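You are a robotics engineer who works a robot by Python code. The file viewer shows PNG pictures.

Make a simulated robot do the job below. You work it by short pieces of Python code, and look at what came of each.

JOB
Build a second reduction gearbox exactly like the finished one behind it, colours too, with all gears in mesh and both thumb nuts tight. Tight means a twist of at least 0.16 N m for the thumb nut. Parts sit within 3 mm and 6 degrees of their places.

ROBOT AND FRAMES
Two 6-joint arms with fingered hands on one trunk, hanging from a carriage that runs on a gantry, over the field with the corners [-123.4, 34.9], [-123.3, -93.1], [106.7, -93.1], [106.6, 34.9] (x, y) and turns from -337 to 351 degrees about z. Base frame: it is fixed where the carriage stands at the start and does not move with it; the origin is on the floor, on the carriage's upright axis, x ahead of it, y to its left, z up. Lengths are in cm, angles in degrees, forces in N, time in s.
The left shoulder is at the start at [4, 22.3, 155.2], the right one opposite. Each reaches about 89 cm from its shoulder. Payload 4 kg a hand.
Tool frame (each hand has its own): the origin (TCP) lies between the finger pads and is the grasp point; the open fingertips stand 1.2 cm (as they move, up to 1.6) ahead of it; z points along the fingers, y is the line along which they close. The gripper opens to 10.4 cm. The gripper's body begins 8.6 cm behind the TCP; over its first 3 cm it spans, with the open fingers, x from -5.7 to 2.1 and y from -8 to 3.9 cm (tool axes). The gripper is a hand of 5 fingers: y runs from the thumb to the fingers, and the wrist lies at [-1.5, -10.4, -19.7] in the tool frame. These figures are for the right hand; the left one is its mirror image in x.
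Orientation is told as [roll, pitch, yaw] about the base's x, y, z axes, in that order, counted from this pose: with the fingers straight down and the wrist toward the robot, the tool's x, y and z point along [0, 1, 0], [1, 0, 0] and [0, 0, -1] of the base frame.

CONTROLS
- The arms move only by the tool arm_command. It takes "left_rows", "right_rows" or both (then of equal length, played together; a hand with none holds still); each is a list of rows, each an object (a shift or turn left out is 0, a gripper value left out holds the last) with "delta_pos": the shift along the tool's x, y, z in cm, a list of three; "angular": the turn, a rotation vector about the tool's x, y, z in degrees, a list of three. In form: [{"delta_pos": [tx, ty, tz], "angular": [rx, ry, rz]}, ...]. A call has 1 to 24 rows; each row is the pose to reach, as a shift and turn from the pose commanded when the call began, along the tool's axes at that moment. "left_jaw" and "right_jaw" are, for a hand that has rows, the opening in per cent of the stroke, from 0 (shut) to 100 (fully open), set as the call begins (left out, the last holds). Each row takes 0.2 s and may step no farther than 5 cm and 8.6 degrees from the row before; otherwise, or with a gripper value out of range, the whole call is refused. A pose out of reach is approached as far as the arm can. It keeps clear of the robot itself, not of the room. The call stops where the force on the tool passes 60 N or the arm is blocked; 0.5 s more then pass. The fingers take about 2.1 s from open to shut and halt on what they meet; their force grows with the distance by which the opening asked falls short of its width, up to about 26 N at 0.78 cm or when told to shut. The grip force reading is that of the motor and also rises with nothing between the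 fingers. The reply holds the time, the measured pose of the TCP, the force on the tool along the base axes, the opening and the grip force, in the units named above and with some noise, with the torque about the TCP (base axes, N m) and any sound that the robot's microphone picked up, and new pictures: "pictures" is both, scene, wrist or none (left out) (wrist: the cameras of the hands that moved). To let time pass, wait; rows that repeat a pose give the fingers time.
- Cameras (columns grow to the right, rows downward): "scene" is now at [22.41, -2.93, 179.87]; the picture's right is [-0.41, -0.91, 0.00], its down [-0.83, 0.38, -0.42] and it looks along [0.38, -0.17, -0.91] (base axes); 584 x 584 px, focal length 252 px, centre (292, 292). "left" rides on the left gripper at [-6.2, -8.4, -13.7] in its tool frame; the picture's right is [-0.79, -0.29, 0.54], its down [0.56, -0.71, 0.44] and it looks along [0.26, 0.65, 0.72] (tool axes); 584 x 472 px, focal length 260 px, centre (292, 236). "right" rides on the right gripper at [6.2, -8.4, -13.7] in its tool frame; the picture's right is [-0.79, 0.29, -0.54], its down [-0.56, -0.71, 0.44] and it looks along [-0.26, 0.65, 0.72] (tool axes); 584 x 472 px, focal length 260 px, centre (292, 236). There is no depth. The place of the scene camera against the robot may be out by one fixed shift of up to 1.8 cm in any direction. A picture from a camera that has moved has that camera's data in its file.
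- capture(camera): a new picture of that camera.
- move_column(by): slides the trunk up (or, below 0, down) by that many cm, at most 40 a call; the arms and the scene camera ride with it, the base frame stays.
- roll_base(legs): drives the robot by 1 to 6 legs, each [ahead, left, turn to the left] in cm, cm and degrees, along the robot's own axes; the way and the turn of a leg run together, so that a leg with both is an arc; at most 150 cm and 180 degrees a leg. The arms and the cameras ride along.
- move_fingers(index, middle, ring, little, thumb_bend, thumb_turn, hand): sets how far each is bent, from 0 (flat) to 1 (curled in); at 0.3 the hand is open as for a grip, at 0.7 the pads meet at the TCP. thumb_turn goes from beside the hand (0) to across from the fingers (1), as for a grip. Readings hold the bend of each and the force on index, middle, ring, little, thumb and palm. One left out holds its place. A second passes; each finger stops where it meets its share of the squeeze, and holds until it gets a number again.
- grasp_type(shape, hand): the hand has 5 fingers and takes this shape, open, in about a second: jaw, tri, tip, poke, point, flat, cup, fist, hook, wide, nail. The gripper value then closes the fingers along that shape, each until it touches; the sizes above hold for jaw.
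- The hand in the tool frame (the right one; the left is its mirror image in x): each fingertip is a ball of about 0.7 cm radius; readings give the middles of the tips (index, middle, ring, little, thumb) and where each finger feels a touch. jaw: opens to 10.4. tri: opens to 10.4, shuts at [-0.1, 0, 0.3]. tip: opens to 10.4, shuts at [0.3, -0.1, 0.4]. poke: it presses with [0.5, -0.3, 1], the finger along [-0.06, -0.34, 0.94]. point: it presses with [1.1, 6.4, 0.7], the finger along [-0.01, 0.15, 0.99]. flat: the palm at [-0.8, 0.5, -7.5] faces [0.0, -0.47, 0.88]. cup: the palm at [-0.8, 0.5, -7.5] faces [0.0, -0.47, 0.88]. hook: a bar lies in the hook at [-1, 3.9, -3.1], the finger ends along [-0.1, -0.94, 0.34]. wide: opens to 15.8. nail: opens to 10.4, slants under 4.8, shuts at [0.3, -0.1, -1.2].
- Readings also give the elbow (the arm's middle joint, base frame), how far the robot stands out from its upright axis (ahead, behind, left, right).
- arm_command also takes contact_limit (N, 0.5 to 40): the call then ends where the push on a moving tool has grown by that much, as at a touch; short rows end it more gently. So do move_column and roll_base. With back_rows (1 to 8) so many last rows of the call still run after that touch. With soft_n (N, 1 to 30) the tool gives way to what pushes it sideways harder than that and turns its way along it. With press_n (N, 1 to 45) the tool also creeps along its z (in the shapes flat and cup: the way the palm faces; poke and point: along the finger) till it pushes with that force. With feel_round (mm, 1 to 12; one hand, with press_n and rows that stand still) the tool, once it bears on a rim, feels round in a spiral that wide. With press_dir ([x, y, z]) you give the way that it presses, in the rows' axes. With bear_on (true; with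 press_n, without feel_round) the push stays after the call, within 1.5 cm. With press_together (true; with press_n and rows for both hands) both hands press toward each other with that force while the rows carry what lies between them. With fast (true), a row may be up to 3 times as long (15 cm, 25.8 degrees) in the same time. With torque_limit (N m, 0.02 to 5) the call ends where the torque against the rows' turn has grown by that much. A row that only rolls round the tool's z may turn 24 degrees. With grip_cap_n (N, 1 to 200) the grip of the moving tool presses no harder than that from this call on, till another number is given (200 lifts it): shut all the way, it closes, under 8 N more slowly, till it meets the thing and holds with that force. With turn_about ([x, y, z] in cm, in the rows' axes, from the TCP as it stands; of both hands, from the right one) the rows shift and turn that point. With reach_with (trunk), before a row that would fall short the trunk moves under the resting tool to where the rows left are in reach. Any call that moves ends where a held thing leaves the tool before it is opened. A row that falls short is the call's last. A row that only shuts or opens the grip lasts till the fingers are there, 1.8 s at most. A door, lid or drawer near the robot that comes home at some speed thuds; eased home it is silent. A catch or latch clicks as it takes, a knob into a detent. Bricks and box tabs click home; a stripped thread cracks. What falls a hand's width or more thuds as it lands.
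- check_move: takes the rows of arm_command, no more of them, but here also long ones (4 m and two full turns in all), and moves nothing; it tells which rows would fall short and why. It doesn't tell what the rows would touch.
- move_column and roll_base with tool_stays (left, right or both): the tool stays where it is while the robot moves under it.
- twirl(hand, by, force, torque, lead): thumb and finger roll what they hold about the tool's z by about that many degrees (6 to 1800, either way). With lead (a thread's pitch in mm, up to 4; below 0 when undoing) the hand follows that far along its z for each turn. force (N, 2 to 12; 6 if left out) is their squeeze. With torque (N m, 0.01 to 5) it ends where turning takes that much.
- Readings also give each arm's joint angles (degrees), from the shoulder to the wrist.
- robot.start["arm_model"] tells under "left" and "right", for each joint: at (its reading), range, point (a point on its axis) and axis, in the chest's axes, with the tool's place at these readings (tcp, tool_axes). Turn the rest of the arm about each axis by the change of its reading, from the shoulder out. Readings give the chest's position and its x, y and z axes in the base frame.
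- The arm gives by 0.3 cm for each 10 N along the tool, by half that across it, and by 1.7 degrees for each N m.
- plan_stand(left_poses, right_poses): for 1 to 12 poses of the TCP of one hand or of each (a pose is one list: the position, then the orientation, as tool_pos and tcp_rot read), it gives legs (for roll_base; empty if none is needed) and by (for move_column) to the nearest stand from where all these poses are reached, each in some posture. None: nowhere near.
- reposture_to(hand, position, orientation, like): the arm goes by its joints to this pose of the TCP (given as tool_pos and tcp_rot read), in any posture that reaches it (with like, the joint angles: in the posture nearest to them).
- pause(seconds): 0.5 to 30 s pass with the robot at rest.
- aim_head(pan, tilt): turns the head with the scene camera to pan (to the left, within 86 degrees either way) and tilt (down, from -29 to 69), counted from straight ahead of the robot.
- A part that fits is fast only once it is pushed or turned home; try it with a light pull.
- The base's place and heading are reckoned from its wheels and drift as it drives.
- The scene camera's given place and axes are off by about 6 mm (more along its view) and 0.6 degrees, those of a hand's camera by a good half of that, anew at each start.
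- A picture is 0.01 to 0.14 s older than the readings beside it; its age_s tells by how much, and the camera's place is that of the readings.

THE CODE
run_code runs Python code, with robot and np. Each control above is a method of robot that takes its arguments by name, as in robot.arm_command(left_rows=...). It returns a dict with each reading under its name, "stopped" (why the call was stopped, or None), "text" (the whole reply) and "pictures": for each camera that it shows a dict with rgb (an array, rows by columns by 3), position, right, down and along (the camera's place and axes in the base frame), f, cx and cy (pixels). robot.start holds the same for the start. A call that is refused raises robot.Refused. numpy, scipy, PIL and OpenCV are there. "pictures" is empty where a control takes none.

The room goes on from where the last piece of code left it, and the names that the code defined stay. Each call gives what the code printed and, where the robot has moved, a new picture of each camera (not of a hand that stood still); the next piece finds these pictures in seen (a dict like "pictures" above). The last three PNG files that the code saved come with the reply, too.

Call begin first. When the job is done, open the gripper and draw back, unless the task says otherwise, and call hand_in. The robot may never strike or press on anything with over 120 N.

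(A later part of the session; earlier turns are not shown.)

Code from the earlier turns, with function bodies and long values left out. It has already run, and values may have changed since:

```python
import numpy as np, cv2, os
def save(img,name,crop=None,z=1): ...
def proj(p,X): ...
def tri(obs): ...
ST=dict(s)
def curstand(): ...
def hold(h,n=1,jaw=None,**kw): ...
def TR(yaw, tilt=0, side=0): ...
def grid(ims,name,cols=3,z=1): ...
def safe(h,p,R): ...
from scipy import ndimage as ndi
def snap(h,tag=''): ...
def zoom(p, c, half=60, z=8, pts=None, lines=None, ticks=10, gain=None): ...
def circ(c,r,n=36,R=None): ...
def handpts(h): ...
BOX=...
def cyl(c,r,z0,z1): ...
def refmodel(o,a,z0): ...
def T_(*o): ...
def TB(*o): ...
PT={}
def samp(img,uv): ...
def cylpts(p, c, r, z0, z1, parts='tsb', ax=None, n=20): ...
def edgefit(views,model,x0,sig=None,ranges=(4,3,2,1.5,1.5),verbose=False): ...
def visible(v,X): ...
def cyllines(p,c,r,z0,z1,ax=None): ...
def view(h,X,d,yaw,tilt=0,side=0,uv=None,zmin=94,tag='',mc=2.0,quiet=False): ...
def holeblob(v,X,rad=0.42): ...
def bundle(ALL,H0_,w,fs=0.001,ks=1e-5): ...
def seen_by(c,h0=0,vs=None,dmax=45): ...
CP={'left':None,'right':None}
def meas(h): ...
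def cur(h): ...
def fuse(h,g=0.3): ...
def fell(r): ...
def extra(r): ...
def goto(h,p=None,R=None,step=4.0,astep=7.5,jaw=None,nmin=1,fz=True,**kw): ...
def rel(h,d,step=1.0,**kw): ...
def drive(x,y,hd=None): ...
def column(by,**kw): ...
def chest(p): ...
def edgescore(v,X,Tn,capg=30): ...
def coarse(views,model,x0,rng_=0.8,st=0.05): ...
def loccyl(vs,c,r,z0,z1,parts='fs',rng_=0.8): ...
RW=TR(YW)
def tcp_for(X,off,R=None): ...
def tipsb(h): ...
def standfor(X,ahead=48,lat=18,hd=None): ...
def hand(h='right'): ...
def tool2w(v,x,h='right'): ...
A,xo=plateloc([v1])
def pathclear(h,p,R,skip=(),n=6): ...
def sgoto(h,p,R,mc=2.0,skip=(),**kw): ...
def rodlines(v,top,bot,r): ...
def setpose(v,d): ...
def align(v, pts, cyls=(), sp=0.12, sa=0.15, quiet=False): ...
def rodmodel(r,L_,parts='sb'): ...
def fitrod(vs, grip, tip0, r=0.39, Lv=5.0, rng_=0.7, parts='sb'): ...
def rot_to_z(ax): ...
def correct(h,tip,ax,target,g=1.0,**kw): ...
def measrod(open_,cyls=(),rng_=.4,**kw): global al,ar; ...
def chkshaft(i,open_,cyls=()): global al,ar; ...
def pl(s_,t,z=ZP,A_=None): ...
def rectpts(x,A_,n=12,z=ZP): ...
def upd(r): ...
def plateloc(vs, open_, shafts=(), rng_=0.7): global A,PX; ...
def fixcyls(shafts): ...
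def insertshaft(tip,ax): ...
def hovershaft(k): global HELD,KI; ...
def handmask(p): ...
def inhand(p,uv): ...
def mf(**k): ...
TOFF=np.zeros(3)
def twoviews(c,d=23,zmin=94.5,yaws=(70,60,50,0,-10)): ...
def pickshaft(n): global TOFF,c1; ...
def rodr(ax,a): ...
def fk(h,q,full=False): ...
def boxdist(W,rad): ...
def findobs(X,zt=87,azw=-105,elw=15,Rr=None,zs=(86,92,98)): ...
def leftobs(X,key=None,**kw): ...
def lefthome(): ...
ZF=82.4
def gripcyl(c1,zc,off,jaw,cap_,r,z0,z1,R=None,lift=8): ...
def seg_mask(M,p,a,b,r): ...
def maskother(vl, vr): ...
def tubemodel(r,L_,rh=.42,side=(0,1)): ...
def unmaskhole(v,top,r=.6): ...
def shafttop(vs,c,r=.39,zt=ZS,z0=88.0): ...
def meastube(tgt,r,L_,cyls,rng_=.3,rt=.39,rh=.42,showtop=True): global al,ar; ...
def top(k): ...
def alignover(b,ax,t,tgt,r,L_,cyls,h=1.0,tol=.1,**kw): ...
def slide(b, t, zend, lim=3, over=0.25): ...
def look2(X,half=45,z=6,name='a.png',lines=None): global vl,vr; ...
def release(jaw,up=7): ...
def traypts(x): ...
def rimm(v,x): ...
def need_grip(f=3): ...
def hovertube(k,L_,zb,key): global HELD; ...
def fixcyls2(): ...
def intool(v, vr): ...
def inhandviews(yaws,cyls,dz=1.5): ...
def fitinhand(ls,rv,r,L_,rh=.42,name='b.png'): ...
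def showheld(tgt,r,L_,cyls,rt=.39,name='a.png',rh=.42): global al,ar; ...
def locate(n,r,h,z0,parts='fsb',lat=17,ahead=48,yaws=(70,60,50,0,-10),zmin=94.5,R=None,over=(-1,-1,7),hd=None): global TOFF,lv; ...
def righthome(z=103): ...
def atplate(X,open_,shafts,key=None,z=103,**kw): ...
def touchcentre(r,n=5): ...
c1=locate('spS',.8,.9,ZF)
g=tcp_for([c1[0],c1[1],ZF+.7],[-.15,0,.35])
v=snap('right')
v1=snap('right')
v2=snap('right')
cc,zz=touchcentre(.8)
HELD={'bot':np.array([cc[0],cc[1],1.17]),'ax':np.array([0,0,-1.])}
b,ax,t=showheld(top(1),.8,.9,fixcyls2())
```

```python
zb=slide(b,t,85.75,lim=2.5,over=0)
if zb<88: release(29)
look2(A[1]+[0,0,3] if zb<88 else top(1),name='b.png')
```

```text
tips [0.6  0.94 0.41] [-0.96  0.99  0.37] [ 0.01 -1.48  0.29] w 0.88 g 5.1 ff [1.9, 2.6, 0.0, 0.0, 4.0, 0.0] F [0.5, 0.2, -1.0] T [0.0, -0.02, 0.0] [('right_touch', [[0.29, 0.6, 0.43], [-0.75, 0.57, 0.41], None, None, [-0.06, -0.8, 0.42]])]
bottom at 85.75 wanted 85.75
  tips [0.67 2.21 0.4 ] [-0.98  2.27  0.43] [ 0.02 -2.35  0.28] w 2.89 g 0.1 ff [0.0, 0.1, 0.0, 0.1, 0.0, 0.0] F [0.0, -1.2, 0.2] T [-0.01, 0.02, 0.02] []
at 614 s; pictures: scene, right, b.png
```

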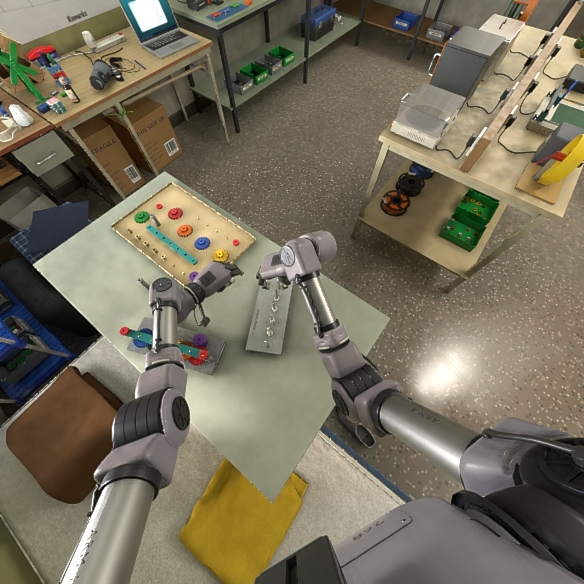

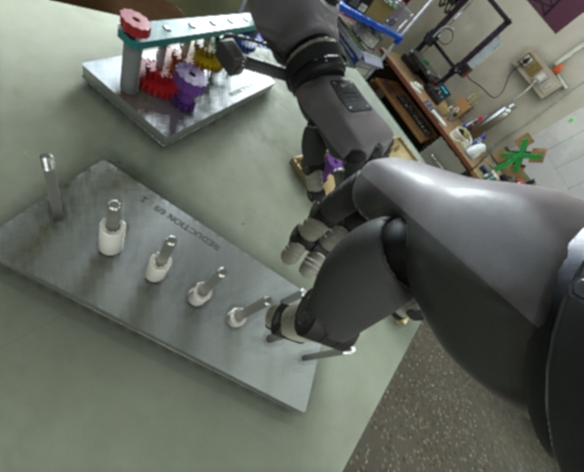

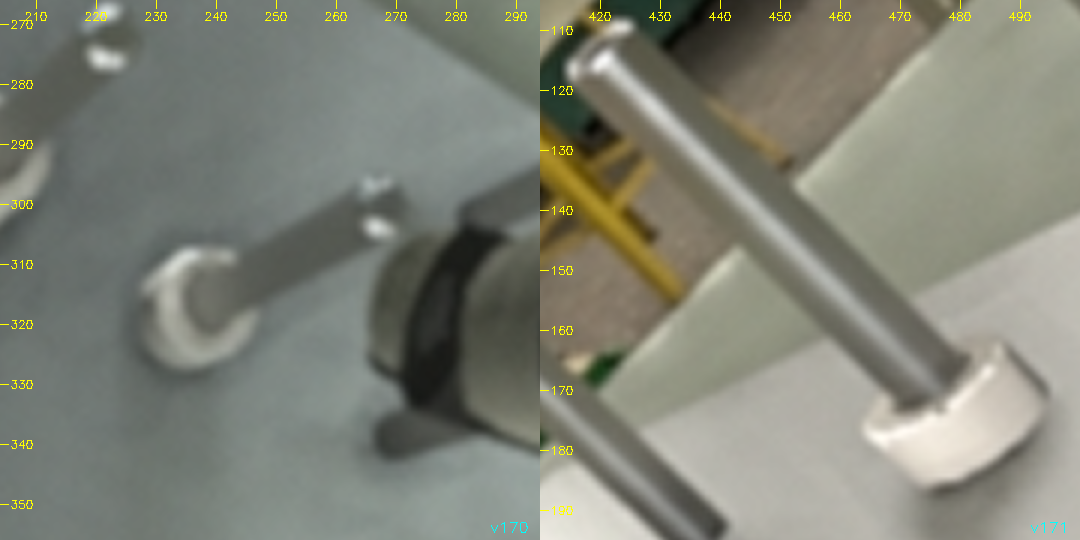

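```python
SZ=[84.5,85.3,86.2,87.,88.]
def gearprof(N,rr,rt,wr,wt,ph):
    P_=[]
    for k in range(N):
        a=np.radians(ph)+2*np.pi*k/N
        for r,w in((rr,-wr),(rt,-wt),(rt,wt),(rr,wr)):
            b=a+w/r; P_.append([r*np.cos(b),r*np.sin(b),0])
    return np.array(P_+P_[:1])
WH=dict(N=28,rr=2.57,rt=3.0,wr=.19,wt=.07); PN=dict(N=12,rr=.97,rt=1.4,wr=.17,wt=.06)
GH=1.7; WT=0.8
def gearlines(c,pw,pp,Q=np.eye(3)):
    # c: bottom centre
    c=np.asarray(c,float); return [c+(gearprof(ph=pw,**WH)+[0,0,WT])@Q.T,c+(gearprof(ph=pp,**PN)+[0,0,GH])@Q.T,circ(c+Q@[0,0,GH],.42,R=Q)]
def phase(vs,c,N,r,z,Q=np.eye(3),arc=None):
    a=np.linspace(0,2*np.pi,N*16,endpoint=False); tot=0; out=[]
    for v in vs:
        X=np.asarray(c)+np.c_[r*np.cos(a),r*np.sin(a),np.full(len(a),z)]@Q.T; uv=proj(v,X); im=v['rgb'].astype(np.float32)
        col=samp(im,uv); Xi=np.asarray(c)+np.c_[(r-.45)*np.cos(a),(r-.45)*np.sin(a),np.full(len(a),z)]@Q.T; ref=samp(im,proj(v,Xi))
        ref=ndi.uniform_filter1d(ref,16,axis=0,mode='wrap'); sgl=-np.linalg.norm(col-ref,axis=1); sgl-=ndi.uniform_filter1d(sgl,16,mode='wrap')
        ok=~inhand(v,uv)&~inhand(v,proj(v,Xi))
        if arc is not None: ok&=np.cos(a-np.radians(arc[0]))>np.cos(np.radians(arc[1]))
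        sd=np.sqrt(ndi.uniform_filter1d(sgl**2,32,mode='wrap'))+3
        f=(sgl/sd*ok*np.exp(1j*N*a)).sum()/len(a); tot+=f; out.append((round(np.degrees(np.angle(f))/N,1),round(abs(f),2)))
    return np.degrees(np.angle(tot))/N,out
def locgear(n,lat=17,ahead=48,yaws=(70,60,50,0,-10)):
    global TOFF,lv
    c=PT[n]+TOFF; c[2]=ZF+GH; lefthome(); righthome(); x,y=standfor(c,ahead,lat); drive(x,min(y,34))
    v1=twoviews(c,d=24,zmin=93,yaws=yaws)
    goto('right',[c[0]+2,c[1]-5,92],RW); upd(robot.pause(seconds=.5)); v2=snap('right'); lv=[v1,v2]
    c1=loccyl(lv,c,.42,c[2],c[2],'t',.6); X,e=tri([(v,*holeblob(v,c1)[:2]) for v in lv]); print('hole',X,e); c1[:2]=(c1[:2]+X[:2])/2; TOFF=np.r_[(c1-PT[n])[:2],0]
    cb=np.array([c1[0],c1[1],ZF]); pw,o1=phase(lv,cb,28,2.8,WT); pp,o2=phase(lv,cb,12,1.2,GH); print('wheel',pw,o1,'pinion',pp,o2)
    grid([zoom(v,c1-[0,0,.8],55,7,lines=gearlines(cb,pw,pp),ticks=0) for v in lv],'a.png',2); return cb,pw,pp
cb,pw,pp=locgear('red')
```

```text
drive None [ 72.81  14.16 -28.02 138.18] []
Traceback (most recent call last):
  File "code77", line 34, in <module>
    cb,pw,pp=locgear('red')
             ~~~~~~~^^^^^^^
  File "code77", line 29, in locgear
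    v1=twoviews(c,d=24,zmin=93,yaws=yaws)
  File "code51", line 7, in twoviews
    raise RuntimeError('no side view')
RuntimeError: no side view
at 623 s; pictures: scene, right, left
```

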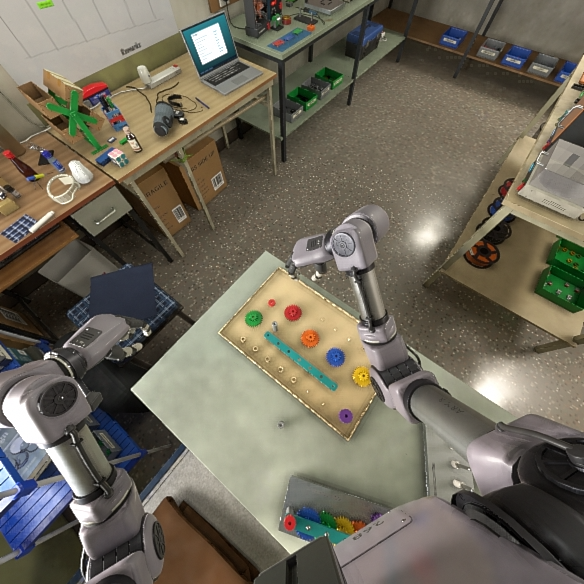

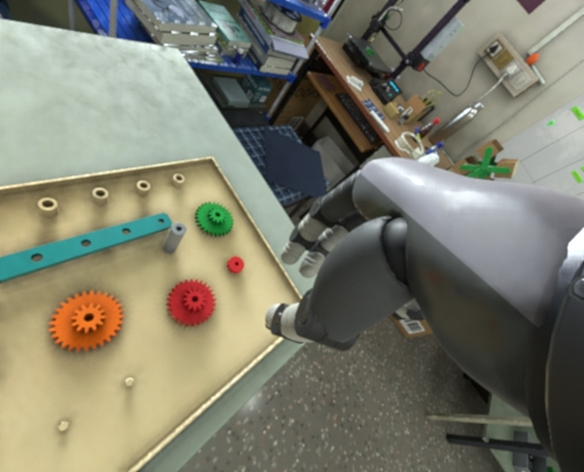

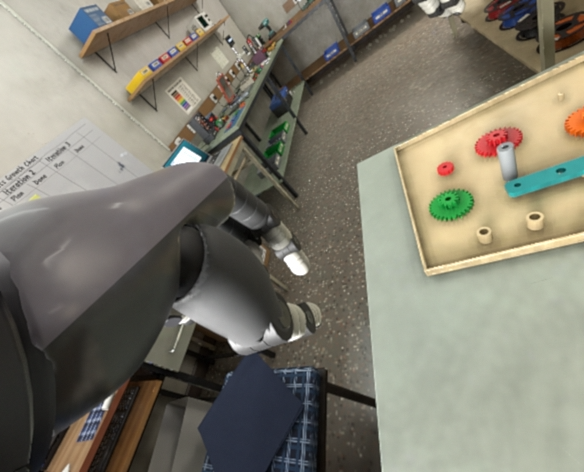

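```python
BOX['tray']=((97.2,-18.6,85),(24.4,15.4,3.2),0)
_drive=drive
def drive(x,y,hd=None):
    st=curstand()
    if np.hypot(x-st[0],y-st[1])<1 and (hd is None or abs(hd-st[2])<1): return
    return _drive(x,y,hd)
cb,pw,pp=locgear('red')
```

```text
loc [107.04 -23.15] shift [-0.08  0.03] score 1.54 [(172, 24, 0.71), (173, 23, 0.66)]
hole [107.02 -23.16  84.07] [[-0.3, 0.1], [0.3, -0.3]]
wheel -0.20331627450842363 [(np.float64(-0.2), np.float64(0.45)), (np.float64(-0.3), np.float64(0.41))] pinion 0.00877737366060532 [(np.float64(0.1), np.float64(0.53)), (np.float64(-0.1), np.float64(0.56))]
at 630 s; pictures: scene, right, a.png
```

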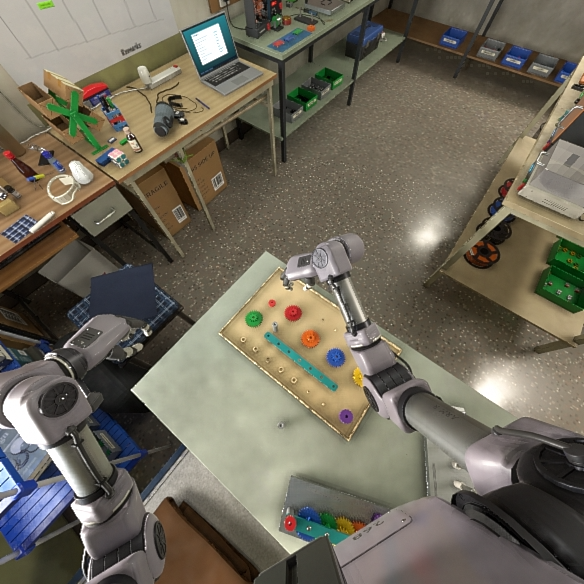

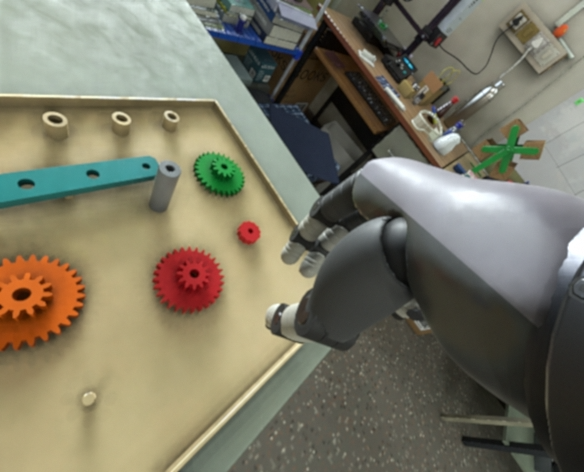

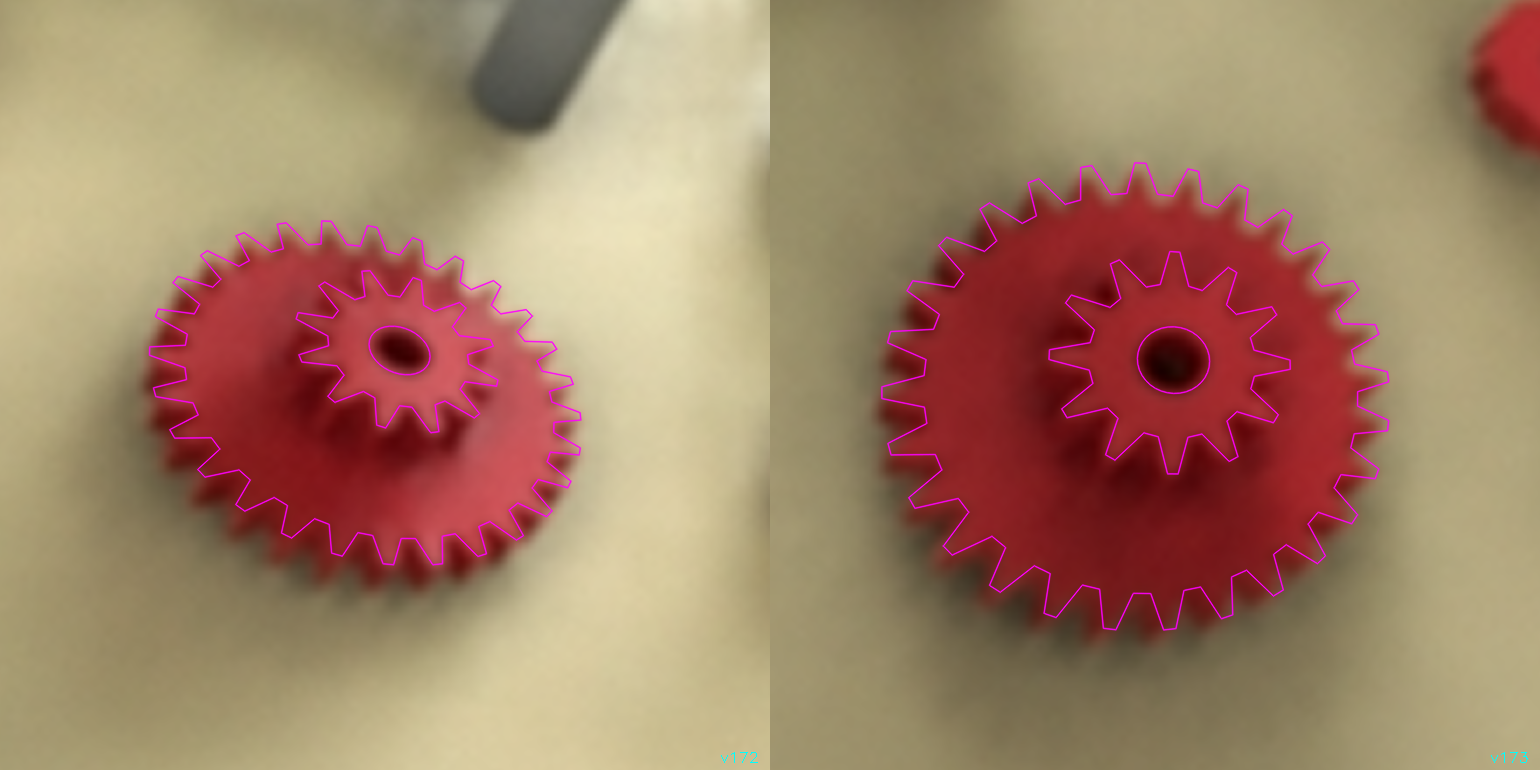

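```python
WT=0.72; WH['rt']=2.96; WH['rr']=2.55
def pickgear(cb,pp,yaw0=22,cap_=8):
    global HELD,GPH
    yaw=pp+15+30*np.round((yaw0-pp-15)/30); R=TR(yaw); print('yaw',yaw)
    g=tcp_for([cb[0],cb[1],ZF+WT+1.15],[-.15,0.03,0],R)
    if not safe('right',g,R)[0]: raise RuntimeError('reach')
    goto('right',g+[0,0,7],R,jaw=41); goto('right',g+[0,0,2.5],R); goto('right',g+[0,0,.5],R,step=1,fz=False,contact_limit=3)
    r=rel('right',[0,0,-.8],step=.08,contact_limit=1.5); hand(); p=cur('right')[0]; print('tcp',p,p-g); v0=snap('right')
    if abs(p[2]-g[2])>.3: raise RuntimeError('height')
    hold('right',1,jaw=0,grip_cap_n=cap_); hold('right',3); hand(); v1=snap('right')
    rel('right',[0,0,1.2],step=.3); hand(); need_grip(); rel('right',[0,0,7],step=1.5); hand(); need_grip(); v2=snap('right')
    cc,zz=touchcentre(1.25,3)
    HELD={'bot':np.array([cc[0],cc[1],p[2]-ZF]),'ax':np.array([0,0,-1.])}; GPH=pp-yaw
    grid([zoom(v,proj(v0,cb+[0,0,1]),55,5,lines=gearlines(cb,pw,pp) if v is not v2 else gearlines(tool2w(v2,HELD['bot']),pw,pp),ticks=0) for v in(v0,v1,v2)],'a.png',3)
pickgear(cb,pp)
```

```text
yaw 15.008777373660605
   ["stopped in row 7 (right hand): the force on the tool changed by as much as was asked; the commanded pose now lies on the row's line, as far along as the tool got"]
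STOPPED stopped in row 7 (right hand): the force on the tool changed by as much as was asked; the commanded pose now lies on the row's line, as far along as the tool got
  tips [0.78 2.73 0.4 ] [-0.99  2.86  0.45] [-0.01 -2.93  0.34] w 4.19 g 0.0 ff [0.0, 0.3, 0.0, 0.0, 0.1, 0.1] F [-1.0, 0.2, 0.5] T [0.0, -0.04, -0.02] []
tcp [106.95 -22.97  84.4 ] [-0.02  0.05  0.13]
  tips [0.66 1.54 0.36] [-1.06  1.48  0.31] [ 0.01 -1.83  0.23] w 2.09 g 7.5 ff [5.1, 4.5, 0.0, 0.0, 5.9, 0.0] F [1.2, -0.4, 0.0] T [-0.01, -0.02, 0.01] [('right_touch', [[0.36, 1.31, 0.41], [-0.55, 1.29, 0.31], None, None, [0.05, -1.28, 0.29]])]
  tips [0.62 1.29 0.38] [-0.94  0.95  0.28] [-0.02 -1.02  0.12] w 1.46 g 7.4 ff [2.7, 2.6, 0.0, 0.0, 2.9, 0.0] F [0.8, -0.3, 2.5] T [0.01, 0.04, 0.0] [('right_touch', [[0.29, 0.8, 0.65], [-0.59, 0.82, 0.72], None, None, [0.17, -1.22, 1.04]])]
Traceback (most recent call last):
  File "code79", line 16, in <module>
    pickgear(cb,pp)
    ~~~~~~~~^^^^^^^
  File "code79", line 12, in pickgear
    rel('right',[0,0,1.2],step=.3); hand(); need_grip(); rel('right',[0,0,7],step=1.5); hand(); need_grip(); v2=snap('right')
                                            ~~~~~~~~~^^
  File "code64", line 5, in need_grip
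    if ff[4]<f or max(ff[:2])<f/3: raise RuntimeError('no grip')
                                   ^^^^^^^^^^^^^^^^^^^^^^^^^^^^^
RuntimeError: no grip
at 638 s; pictures: scene, right
```

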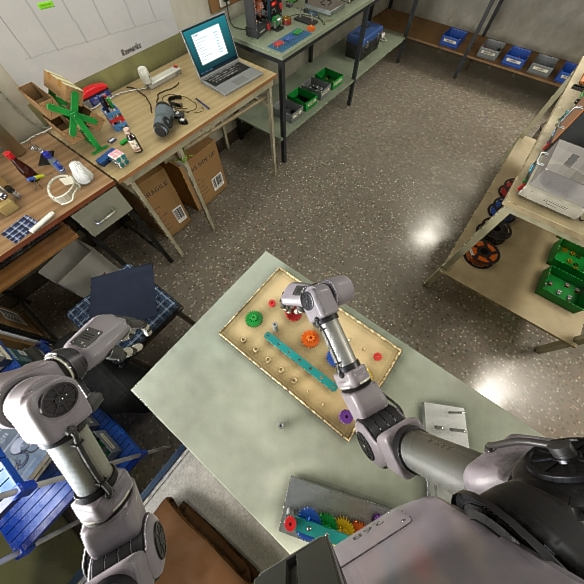

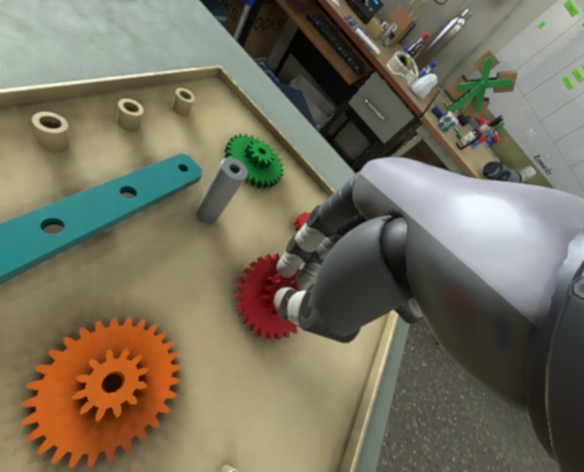

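```python
v=snap('right'); rel('right',[0,0,.15]); hold('right',1,jaw=41); hand(); rel('right',[0,0,6],step=1.5)
upd(robot.grasp_type(shape='nail',hand='right')); hold('right',1,jaw=38); hold('right',2); hand()
goto('right',[cb[0]+2,cb[1]-5,92],RW); v2=snap('right'); vl=snap('left')
grid([zoom(v,(285,290),55,5,ticks=0),zoom(v2,cb+[0,0,1],55,5,lines=gearlines(cb,pw,pp),ticks=0),zoom(vl,tool2w(v2,[0,0,-2]),27.5,10,ticks=0)],'a.png',3)
```

```text
['stopped in row 1 (right hand): the held thing left the tool; the commanded pose is now the measured one']
STOPPED stopped in row 1 (right hand): the held thing left the tool; the commanded pose is now the measured one
  tips [0.79 2.77 0.41] [-0.97  2.77  0.37] [ 0.11 -2.98  0.24] w 4.25 g 0.0 ff [0.0, 0.0, 0.0, 0.1, 0.0, 0.0] F [0.3, -0.3, -0.8] T [0.02, -0.02, 0.03] []
  tips [ 0.81  2.59 -1.12] [-0.96 -0.44 -4.76] [ 0.09 -2.73 -1.29] w 3.86 g 0.1 ff [0.0, 0.0, 0.0, 0.0, 0.0, 0.0] F [-0.4, -0.7, -0.5] T [0.03, 0.0, -0.03] []
at 646 s; pictures: scene, right, a.png
```

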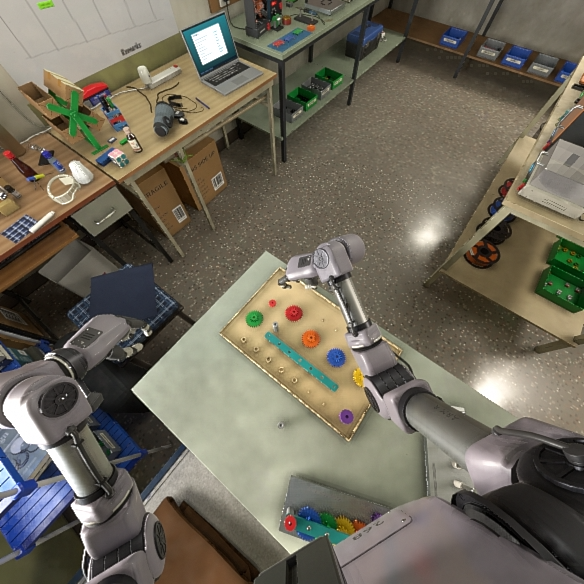

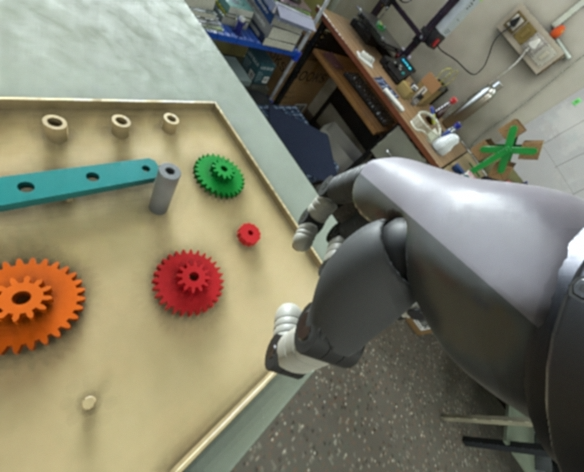

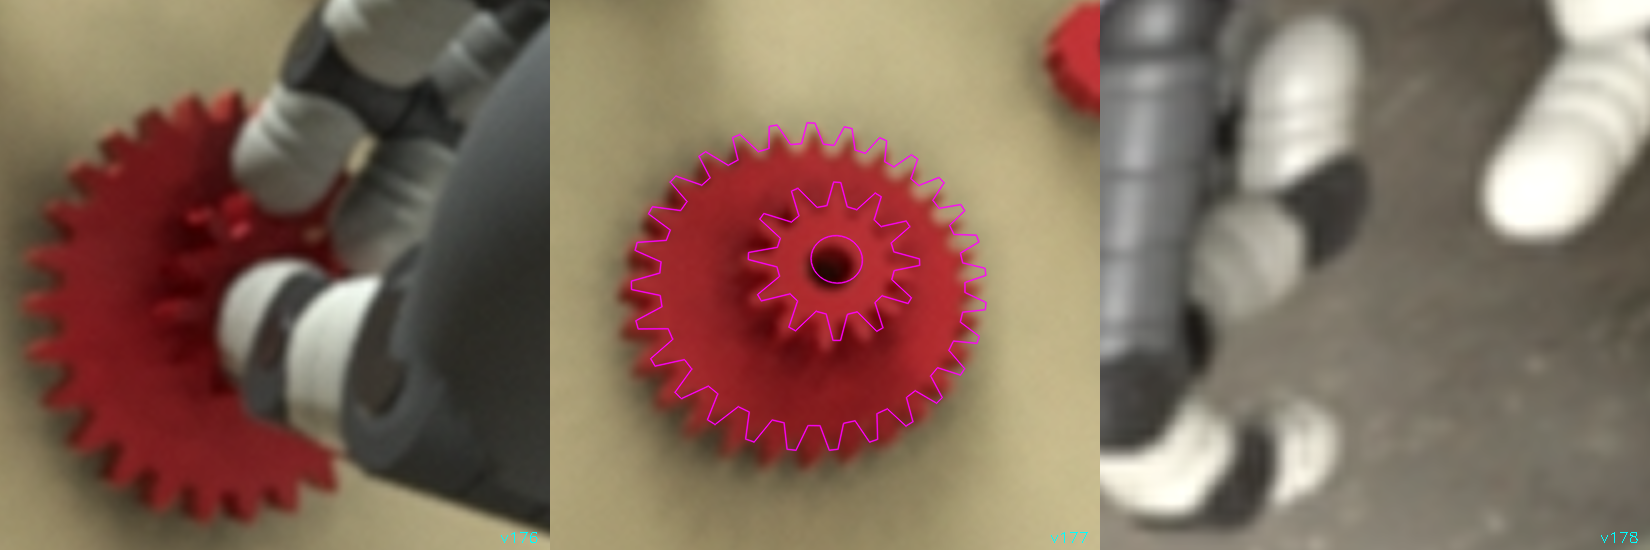

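```python
PT['red'][:2]=cb[:2]-TOFF[:2]
cb,pw,pp=locgear('red')
def naildown(c,zsurf,yaw,jaw,off=(.43,-.07)):
    R=TR(yaw); g=tcp_for([c[0],c[1],zsurf],[off[0],off[1],0],R)
    if not safe('right',g,R)[0]: raise RuntimeError('reach')
    goto('right',g+[0,0,7],R,jaw=jaw); goto('right',g+[0,0,2.5],R); goto('right',g+[0,0,1.0],R,step=.5,fz=False,contact_limit=2.5)
    r=rel('right',[0,0,-2.0],step=.1,contact_limit=1.5); hand(); p=cur('right')[0]; print('tcp',p,p-g); return p
yaw=pp+15+10+30*np.round((25-pp-25)/30); print(yaw)
p=naildown(cb,ZF+.75,yaw,38); v0=snap('right'); vl=snap('left')
grid([zoom(v0,cb+[0,0,1],55,6,lines=gearlines(cb,pw,pp),ticks=0),zoom(vl,cb+[0,0,2],33,10,ticks=0)],'b.png',3)
```

```text
loc [106.89 -23.08] shift [-0.14  0.07] score 1.52 [(179, 21, 0.74), (180, 24, 0.67)]
hole [106.89 -23.1   84.08] [[-0.5, 0.1], [0.4, -0.4]]
wheel -3.5599293286900417 [(np.float64(-3.3), np.float64(0.5)), (np.float64(-3.8), np.float64(0.49))] pinion -3.296665367729153 [(np.float64(-3.2), np.float64(0.45)), (np.float64(-3.4), np.float64(0.58))]
21.703334632270845
   ["stopped in row 16 (right hand): the force on the tool changed by as much as was asked; the commanded pose now lies on the row's line, as far along as the tool got"]
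STOPPED stopped in row 16 (right hand): the force on the tool changed by as much as was asked; the commanded pose now lies on the row's line, as far along as the tool got
  tips [ 0.84  2.58 -1.16] [-0.96 -0.44 -4.76] [ 0.09 -2.73 -1.29] w 3.86 g 0.1 ff [0.9, 0.1, 0.0, 0.0, 0.1, 0.1] F [-0.3, -0.3, 0.8] T [0.01, -0.02, 0.03] [('right_touch', [[1.13, 2.24, -0.43], None, None, None, None])]
tcp [107.13 -23.49  82.81] [ 0.02 -0.02 -0.34]
at 660 s; pictures: scene, right, a.png, b.png
```

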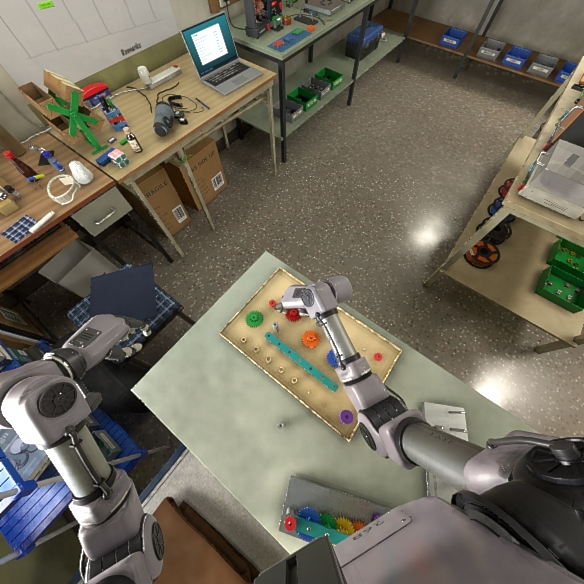

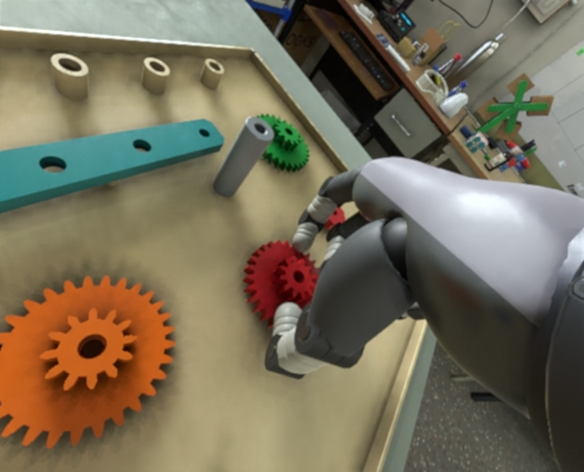

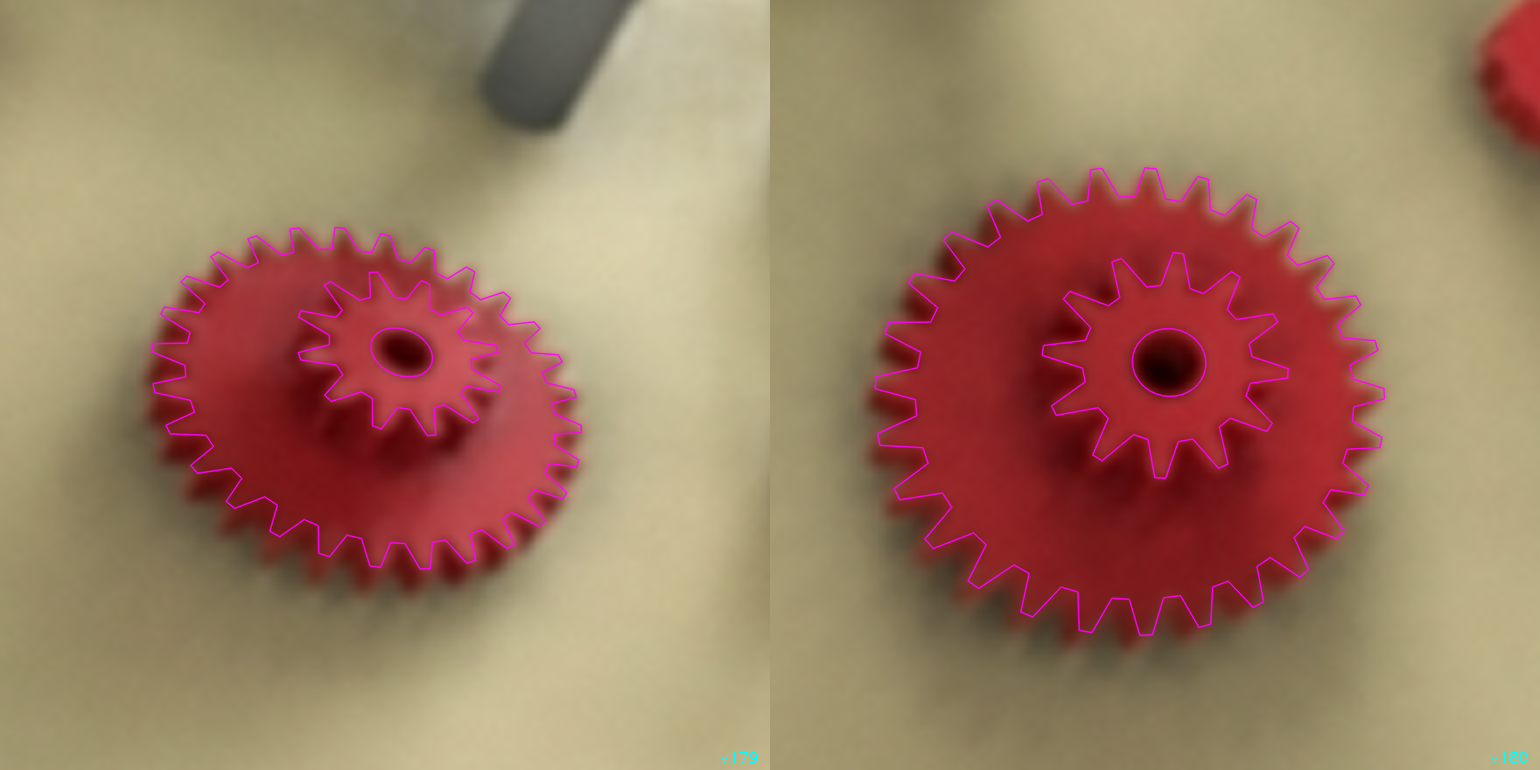

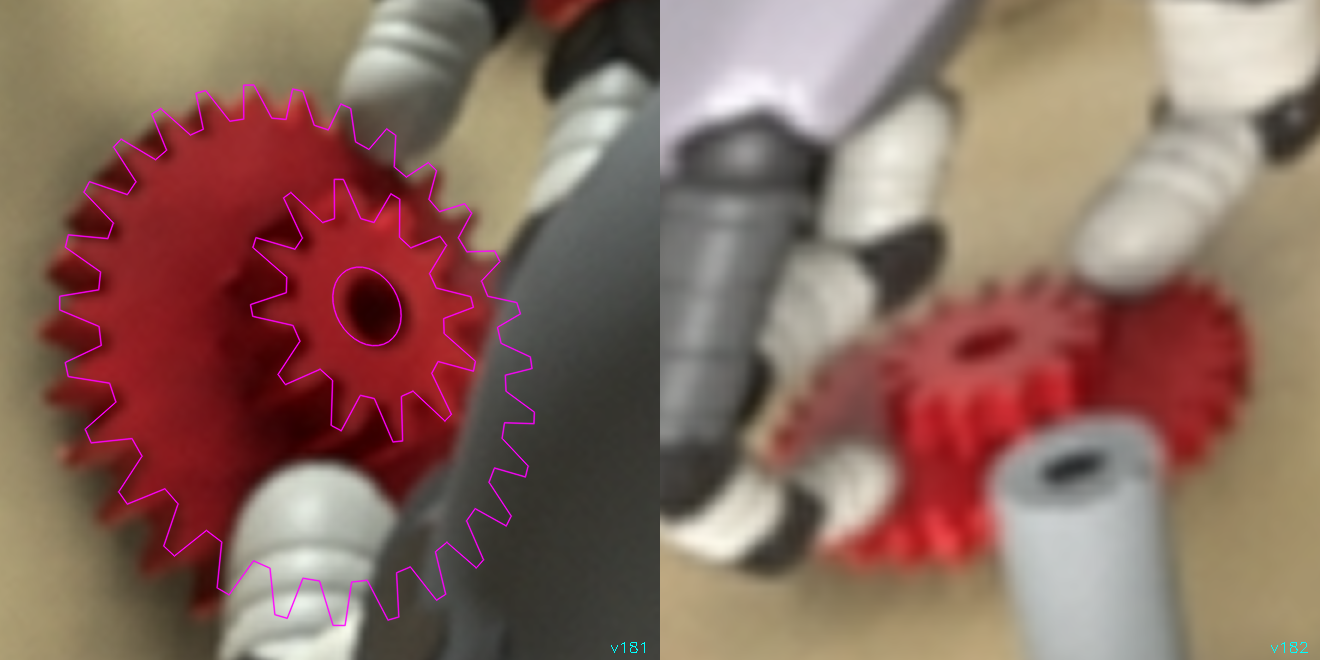

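```python
r=hold('right',3,press_n=3); CP['right']=None; hand(); print(extra(r),ST['right_tool_pos'])
r=hold('right',3,jaw=0,grip_cap_n=6,press_n=3); CP['right']=None; hand(); print(extra(r),ST['right_tool_pos']); v1=snap('right'); l1=snap('left'); zg=cur('right')[0][2]
r=rel('right',[0,0,1.6],step=.4); hand(); upd(robot.pause(seconds=1.5)); hand(); v2=snap('right'); l2=snap('left')
grid([zoom(v,(295,280),55,5,ticks=0) for v in(v1,v2)]+[zoom(v,cb+[0,0,2],34.375,8,ticks=0) if False else zoom(v,cb+[0,0,2],27.5,10,ticks=0) for v in(l1,l2)],'a.png',2)
```

```text
tips [ 0.79  2.56 -1.2 ] [-0.96 -0.44 -4.76] [ 0.15 -2.83 -1.29] w 3.86 g 0.1 ff [2.8, 0.1, 0.0, 0.1, 1.2, 0.1] F [0.4, 1.1, 4.2] T [0.03, -0.02, -0.03] [('right_touch', [[1.21, 2.08, -0.44], None, None, None, [0.65, -2.28, -0.46]])]
[] [107.06, -23.48, 82.78]
  tips [ 0.66  1.59 -1.12] [-0.96 -0.44 -4.76] [ 0.23 -2.33 -1.33] w 2.74 g 5.8 ff [2.8, 0.0, 0.1, 0.1, 0.6, 0.1] F [0.2, 0.8, 2.3] T [0.0, -0.01, 0.02] [('right_touch', [[0.69, 1.42, -0.86], None, None, None, [0.16, -1.6, -1.39]])]
[] [107.19, -23.36, 82.71]
  tips [ 0.66  1.59 -1.12] [-0.95 -0.26 -5.37] [-0.02 -2.11 -1.34] w 2.25 g 3.3 ff [2.3, 0.0, 0.0, 0.2, 2.3, 0.0] F [-0.3, 0.3, -0.2] T [-0.01, 0.02, -0.02] [('right_touch', [[0.37, 1.18, -1.02], None, None, None, [0.18, -1.48, -1.29]])]
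  tips [ 0.66  1.59 -1.12] [-0.95 -0.26 -5.37] [-0.02 -2.11 -1.34] w 2.25 g 2.8 ff [2.3, 0.0, 0.1, 0.1, 2.3, 0.0] F [-0.2, 0.2, 0.0] T [0.01, 0.03, -0.04] [('right_touch', [[0.37, 1.12, -1.04], None, None, None, [0.15, -1.42, -1.13]])]
at 665 s; pictures: scene, right, a.png
```

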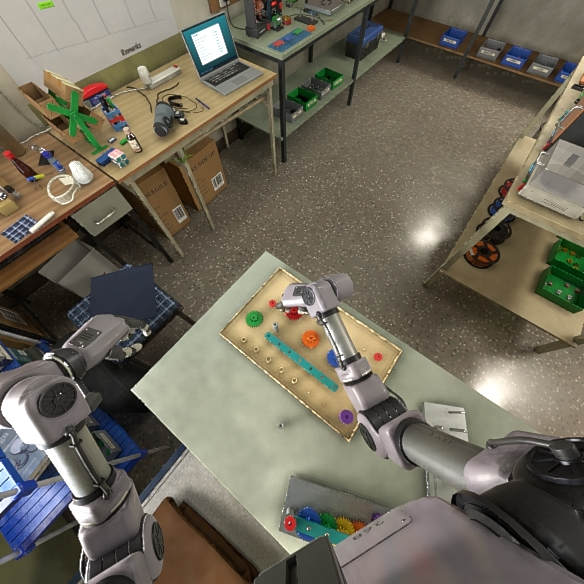

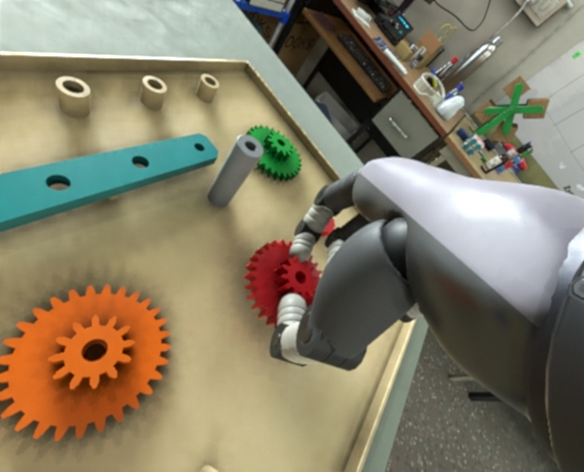

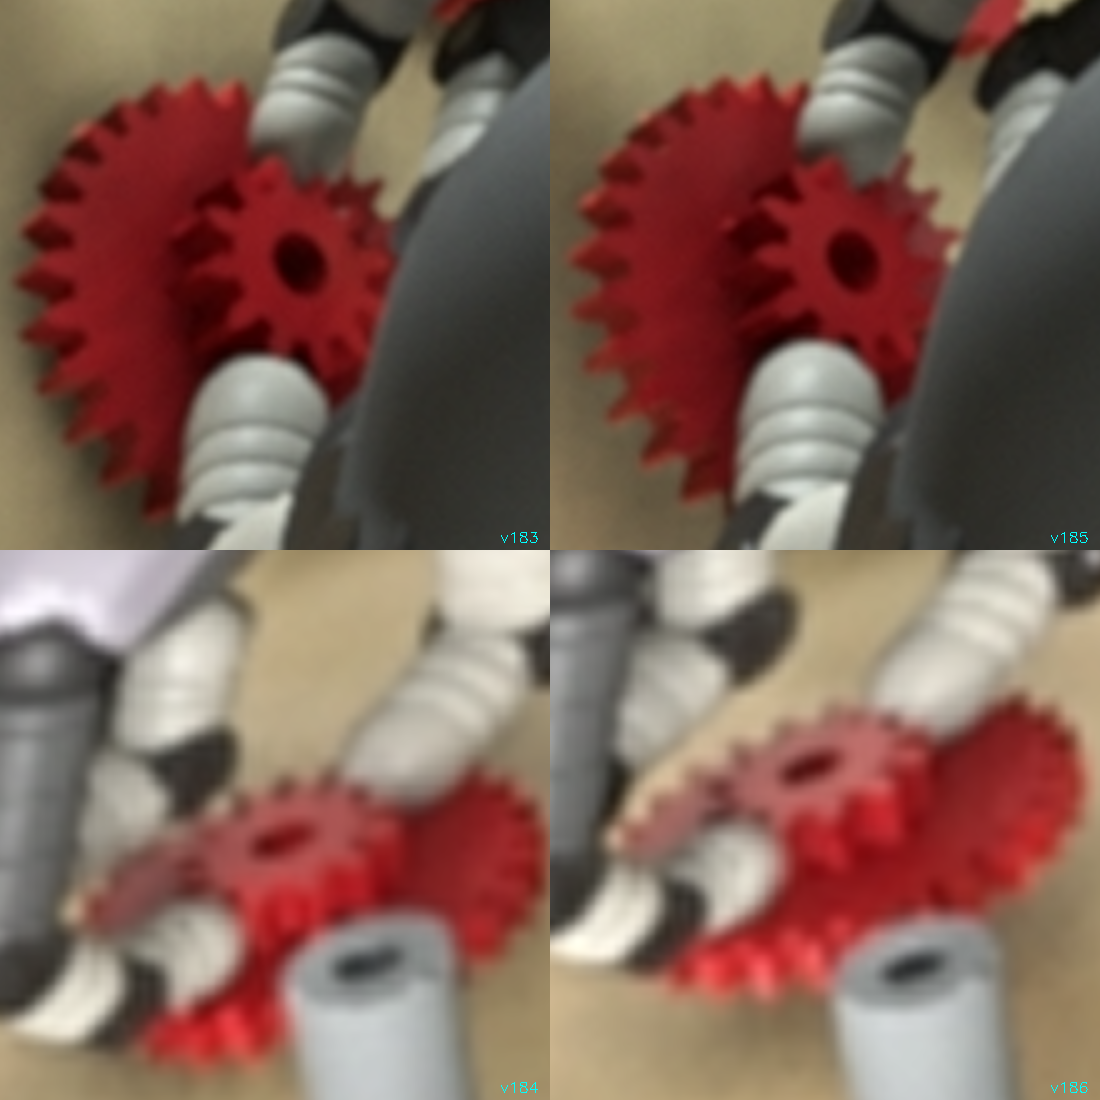

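```python
r=hold('right',3,jaw=0,grip_cap_n=8); hand(); upd(robot.pause(seconds=3)); hand(); v3=snap('right'); l3=snap('left')
grid([zoom(v,(295,280),55,5,ticks=0) for v in(v2,v3)]+[zoom(v,cb+[0,0,2],27.5,10,ticks=0) for v in(l2,l3)],'a.png',4,.7)
```

```text
tips [ 0.68  1.6  -1.13] [-0.95 -0.26 -5.37] [ 0.07 -2.   -1.27] w 2.14 g 4.1 ff [3.5, 0.0, 0.0, 0.1, 3.6, 0.0] F [0.2, -0.6, 0.0] T [0.02, 0.0, 0.01] [('right_touch', [[0.47, 1.29, -0.89], None, None, None, [0.3, -1.57, -1.23]])]
  tips [ 0.64  1.5  -1.22] [-1.01 -0.33 -5.8 ] [-0.01 -1.99 -1.32] w 1.99 g 7.9 ff [7.5, 0.1, 0.0, 0.0, 8.4, 0.0] F [-0.1, -0.7, 0.6] T [-0.01, 0.01, -0.04] [('right_touch', [[0.35, 1.06, -0.85], None, None, None, [0.1, -1.61, -1.21]])]
at 668 s; pictures: scene, a.png
```

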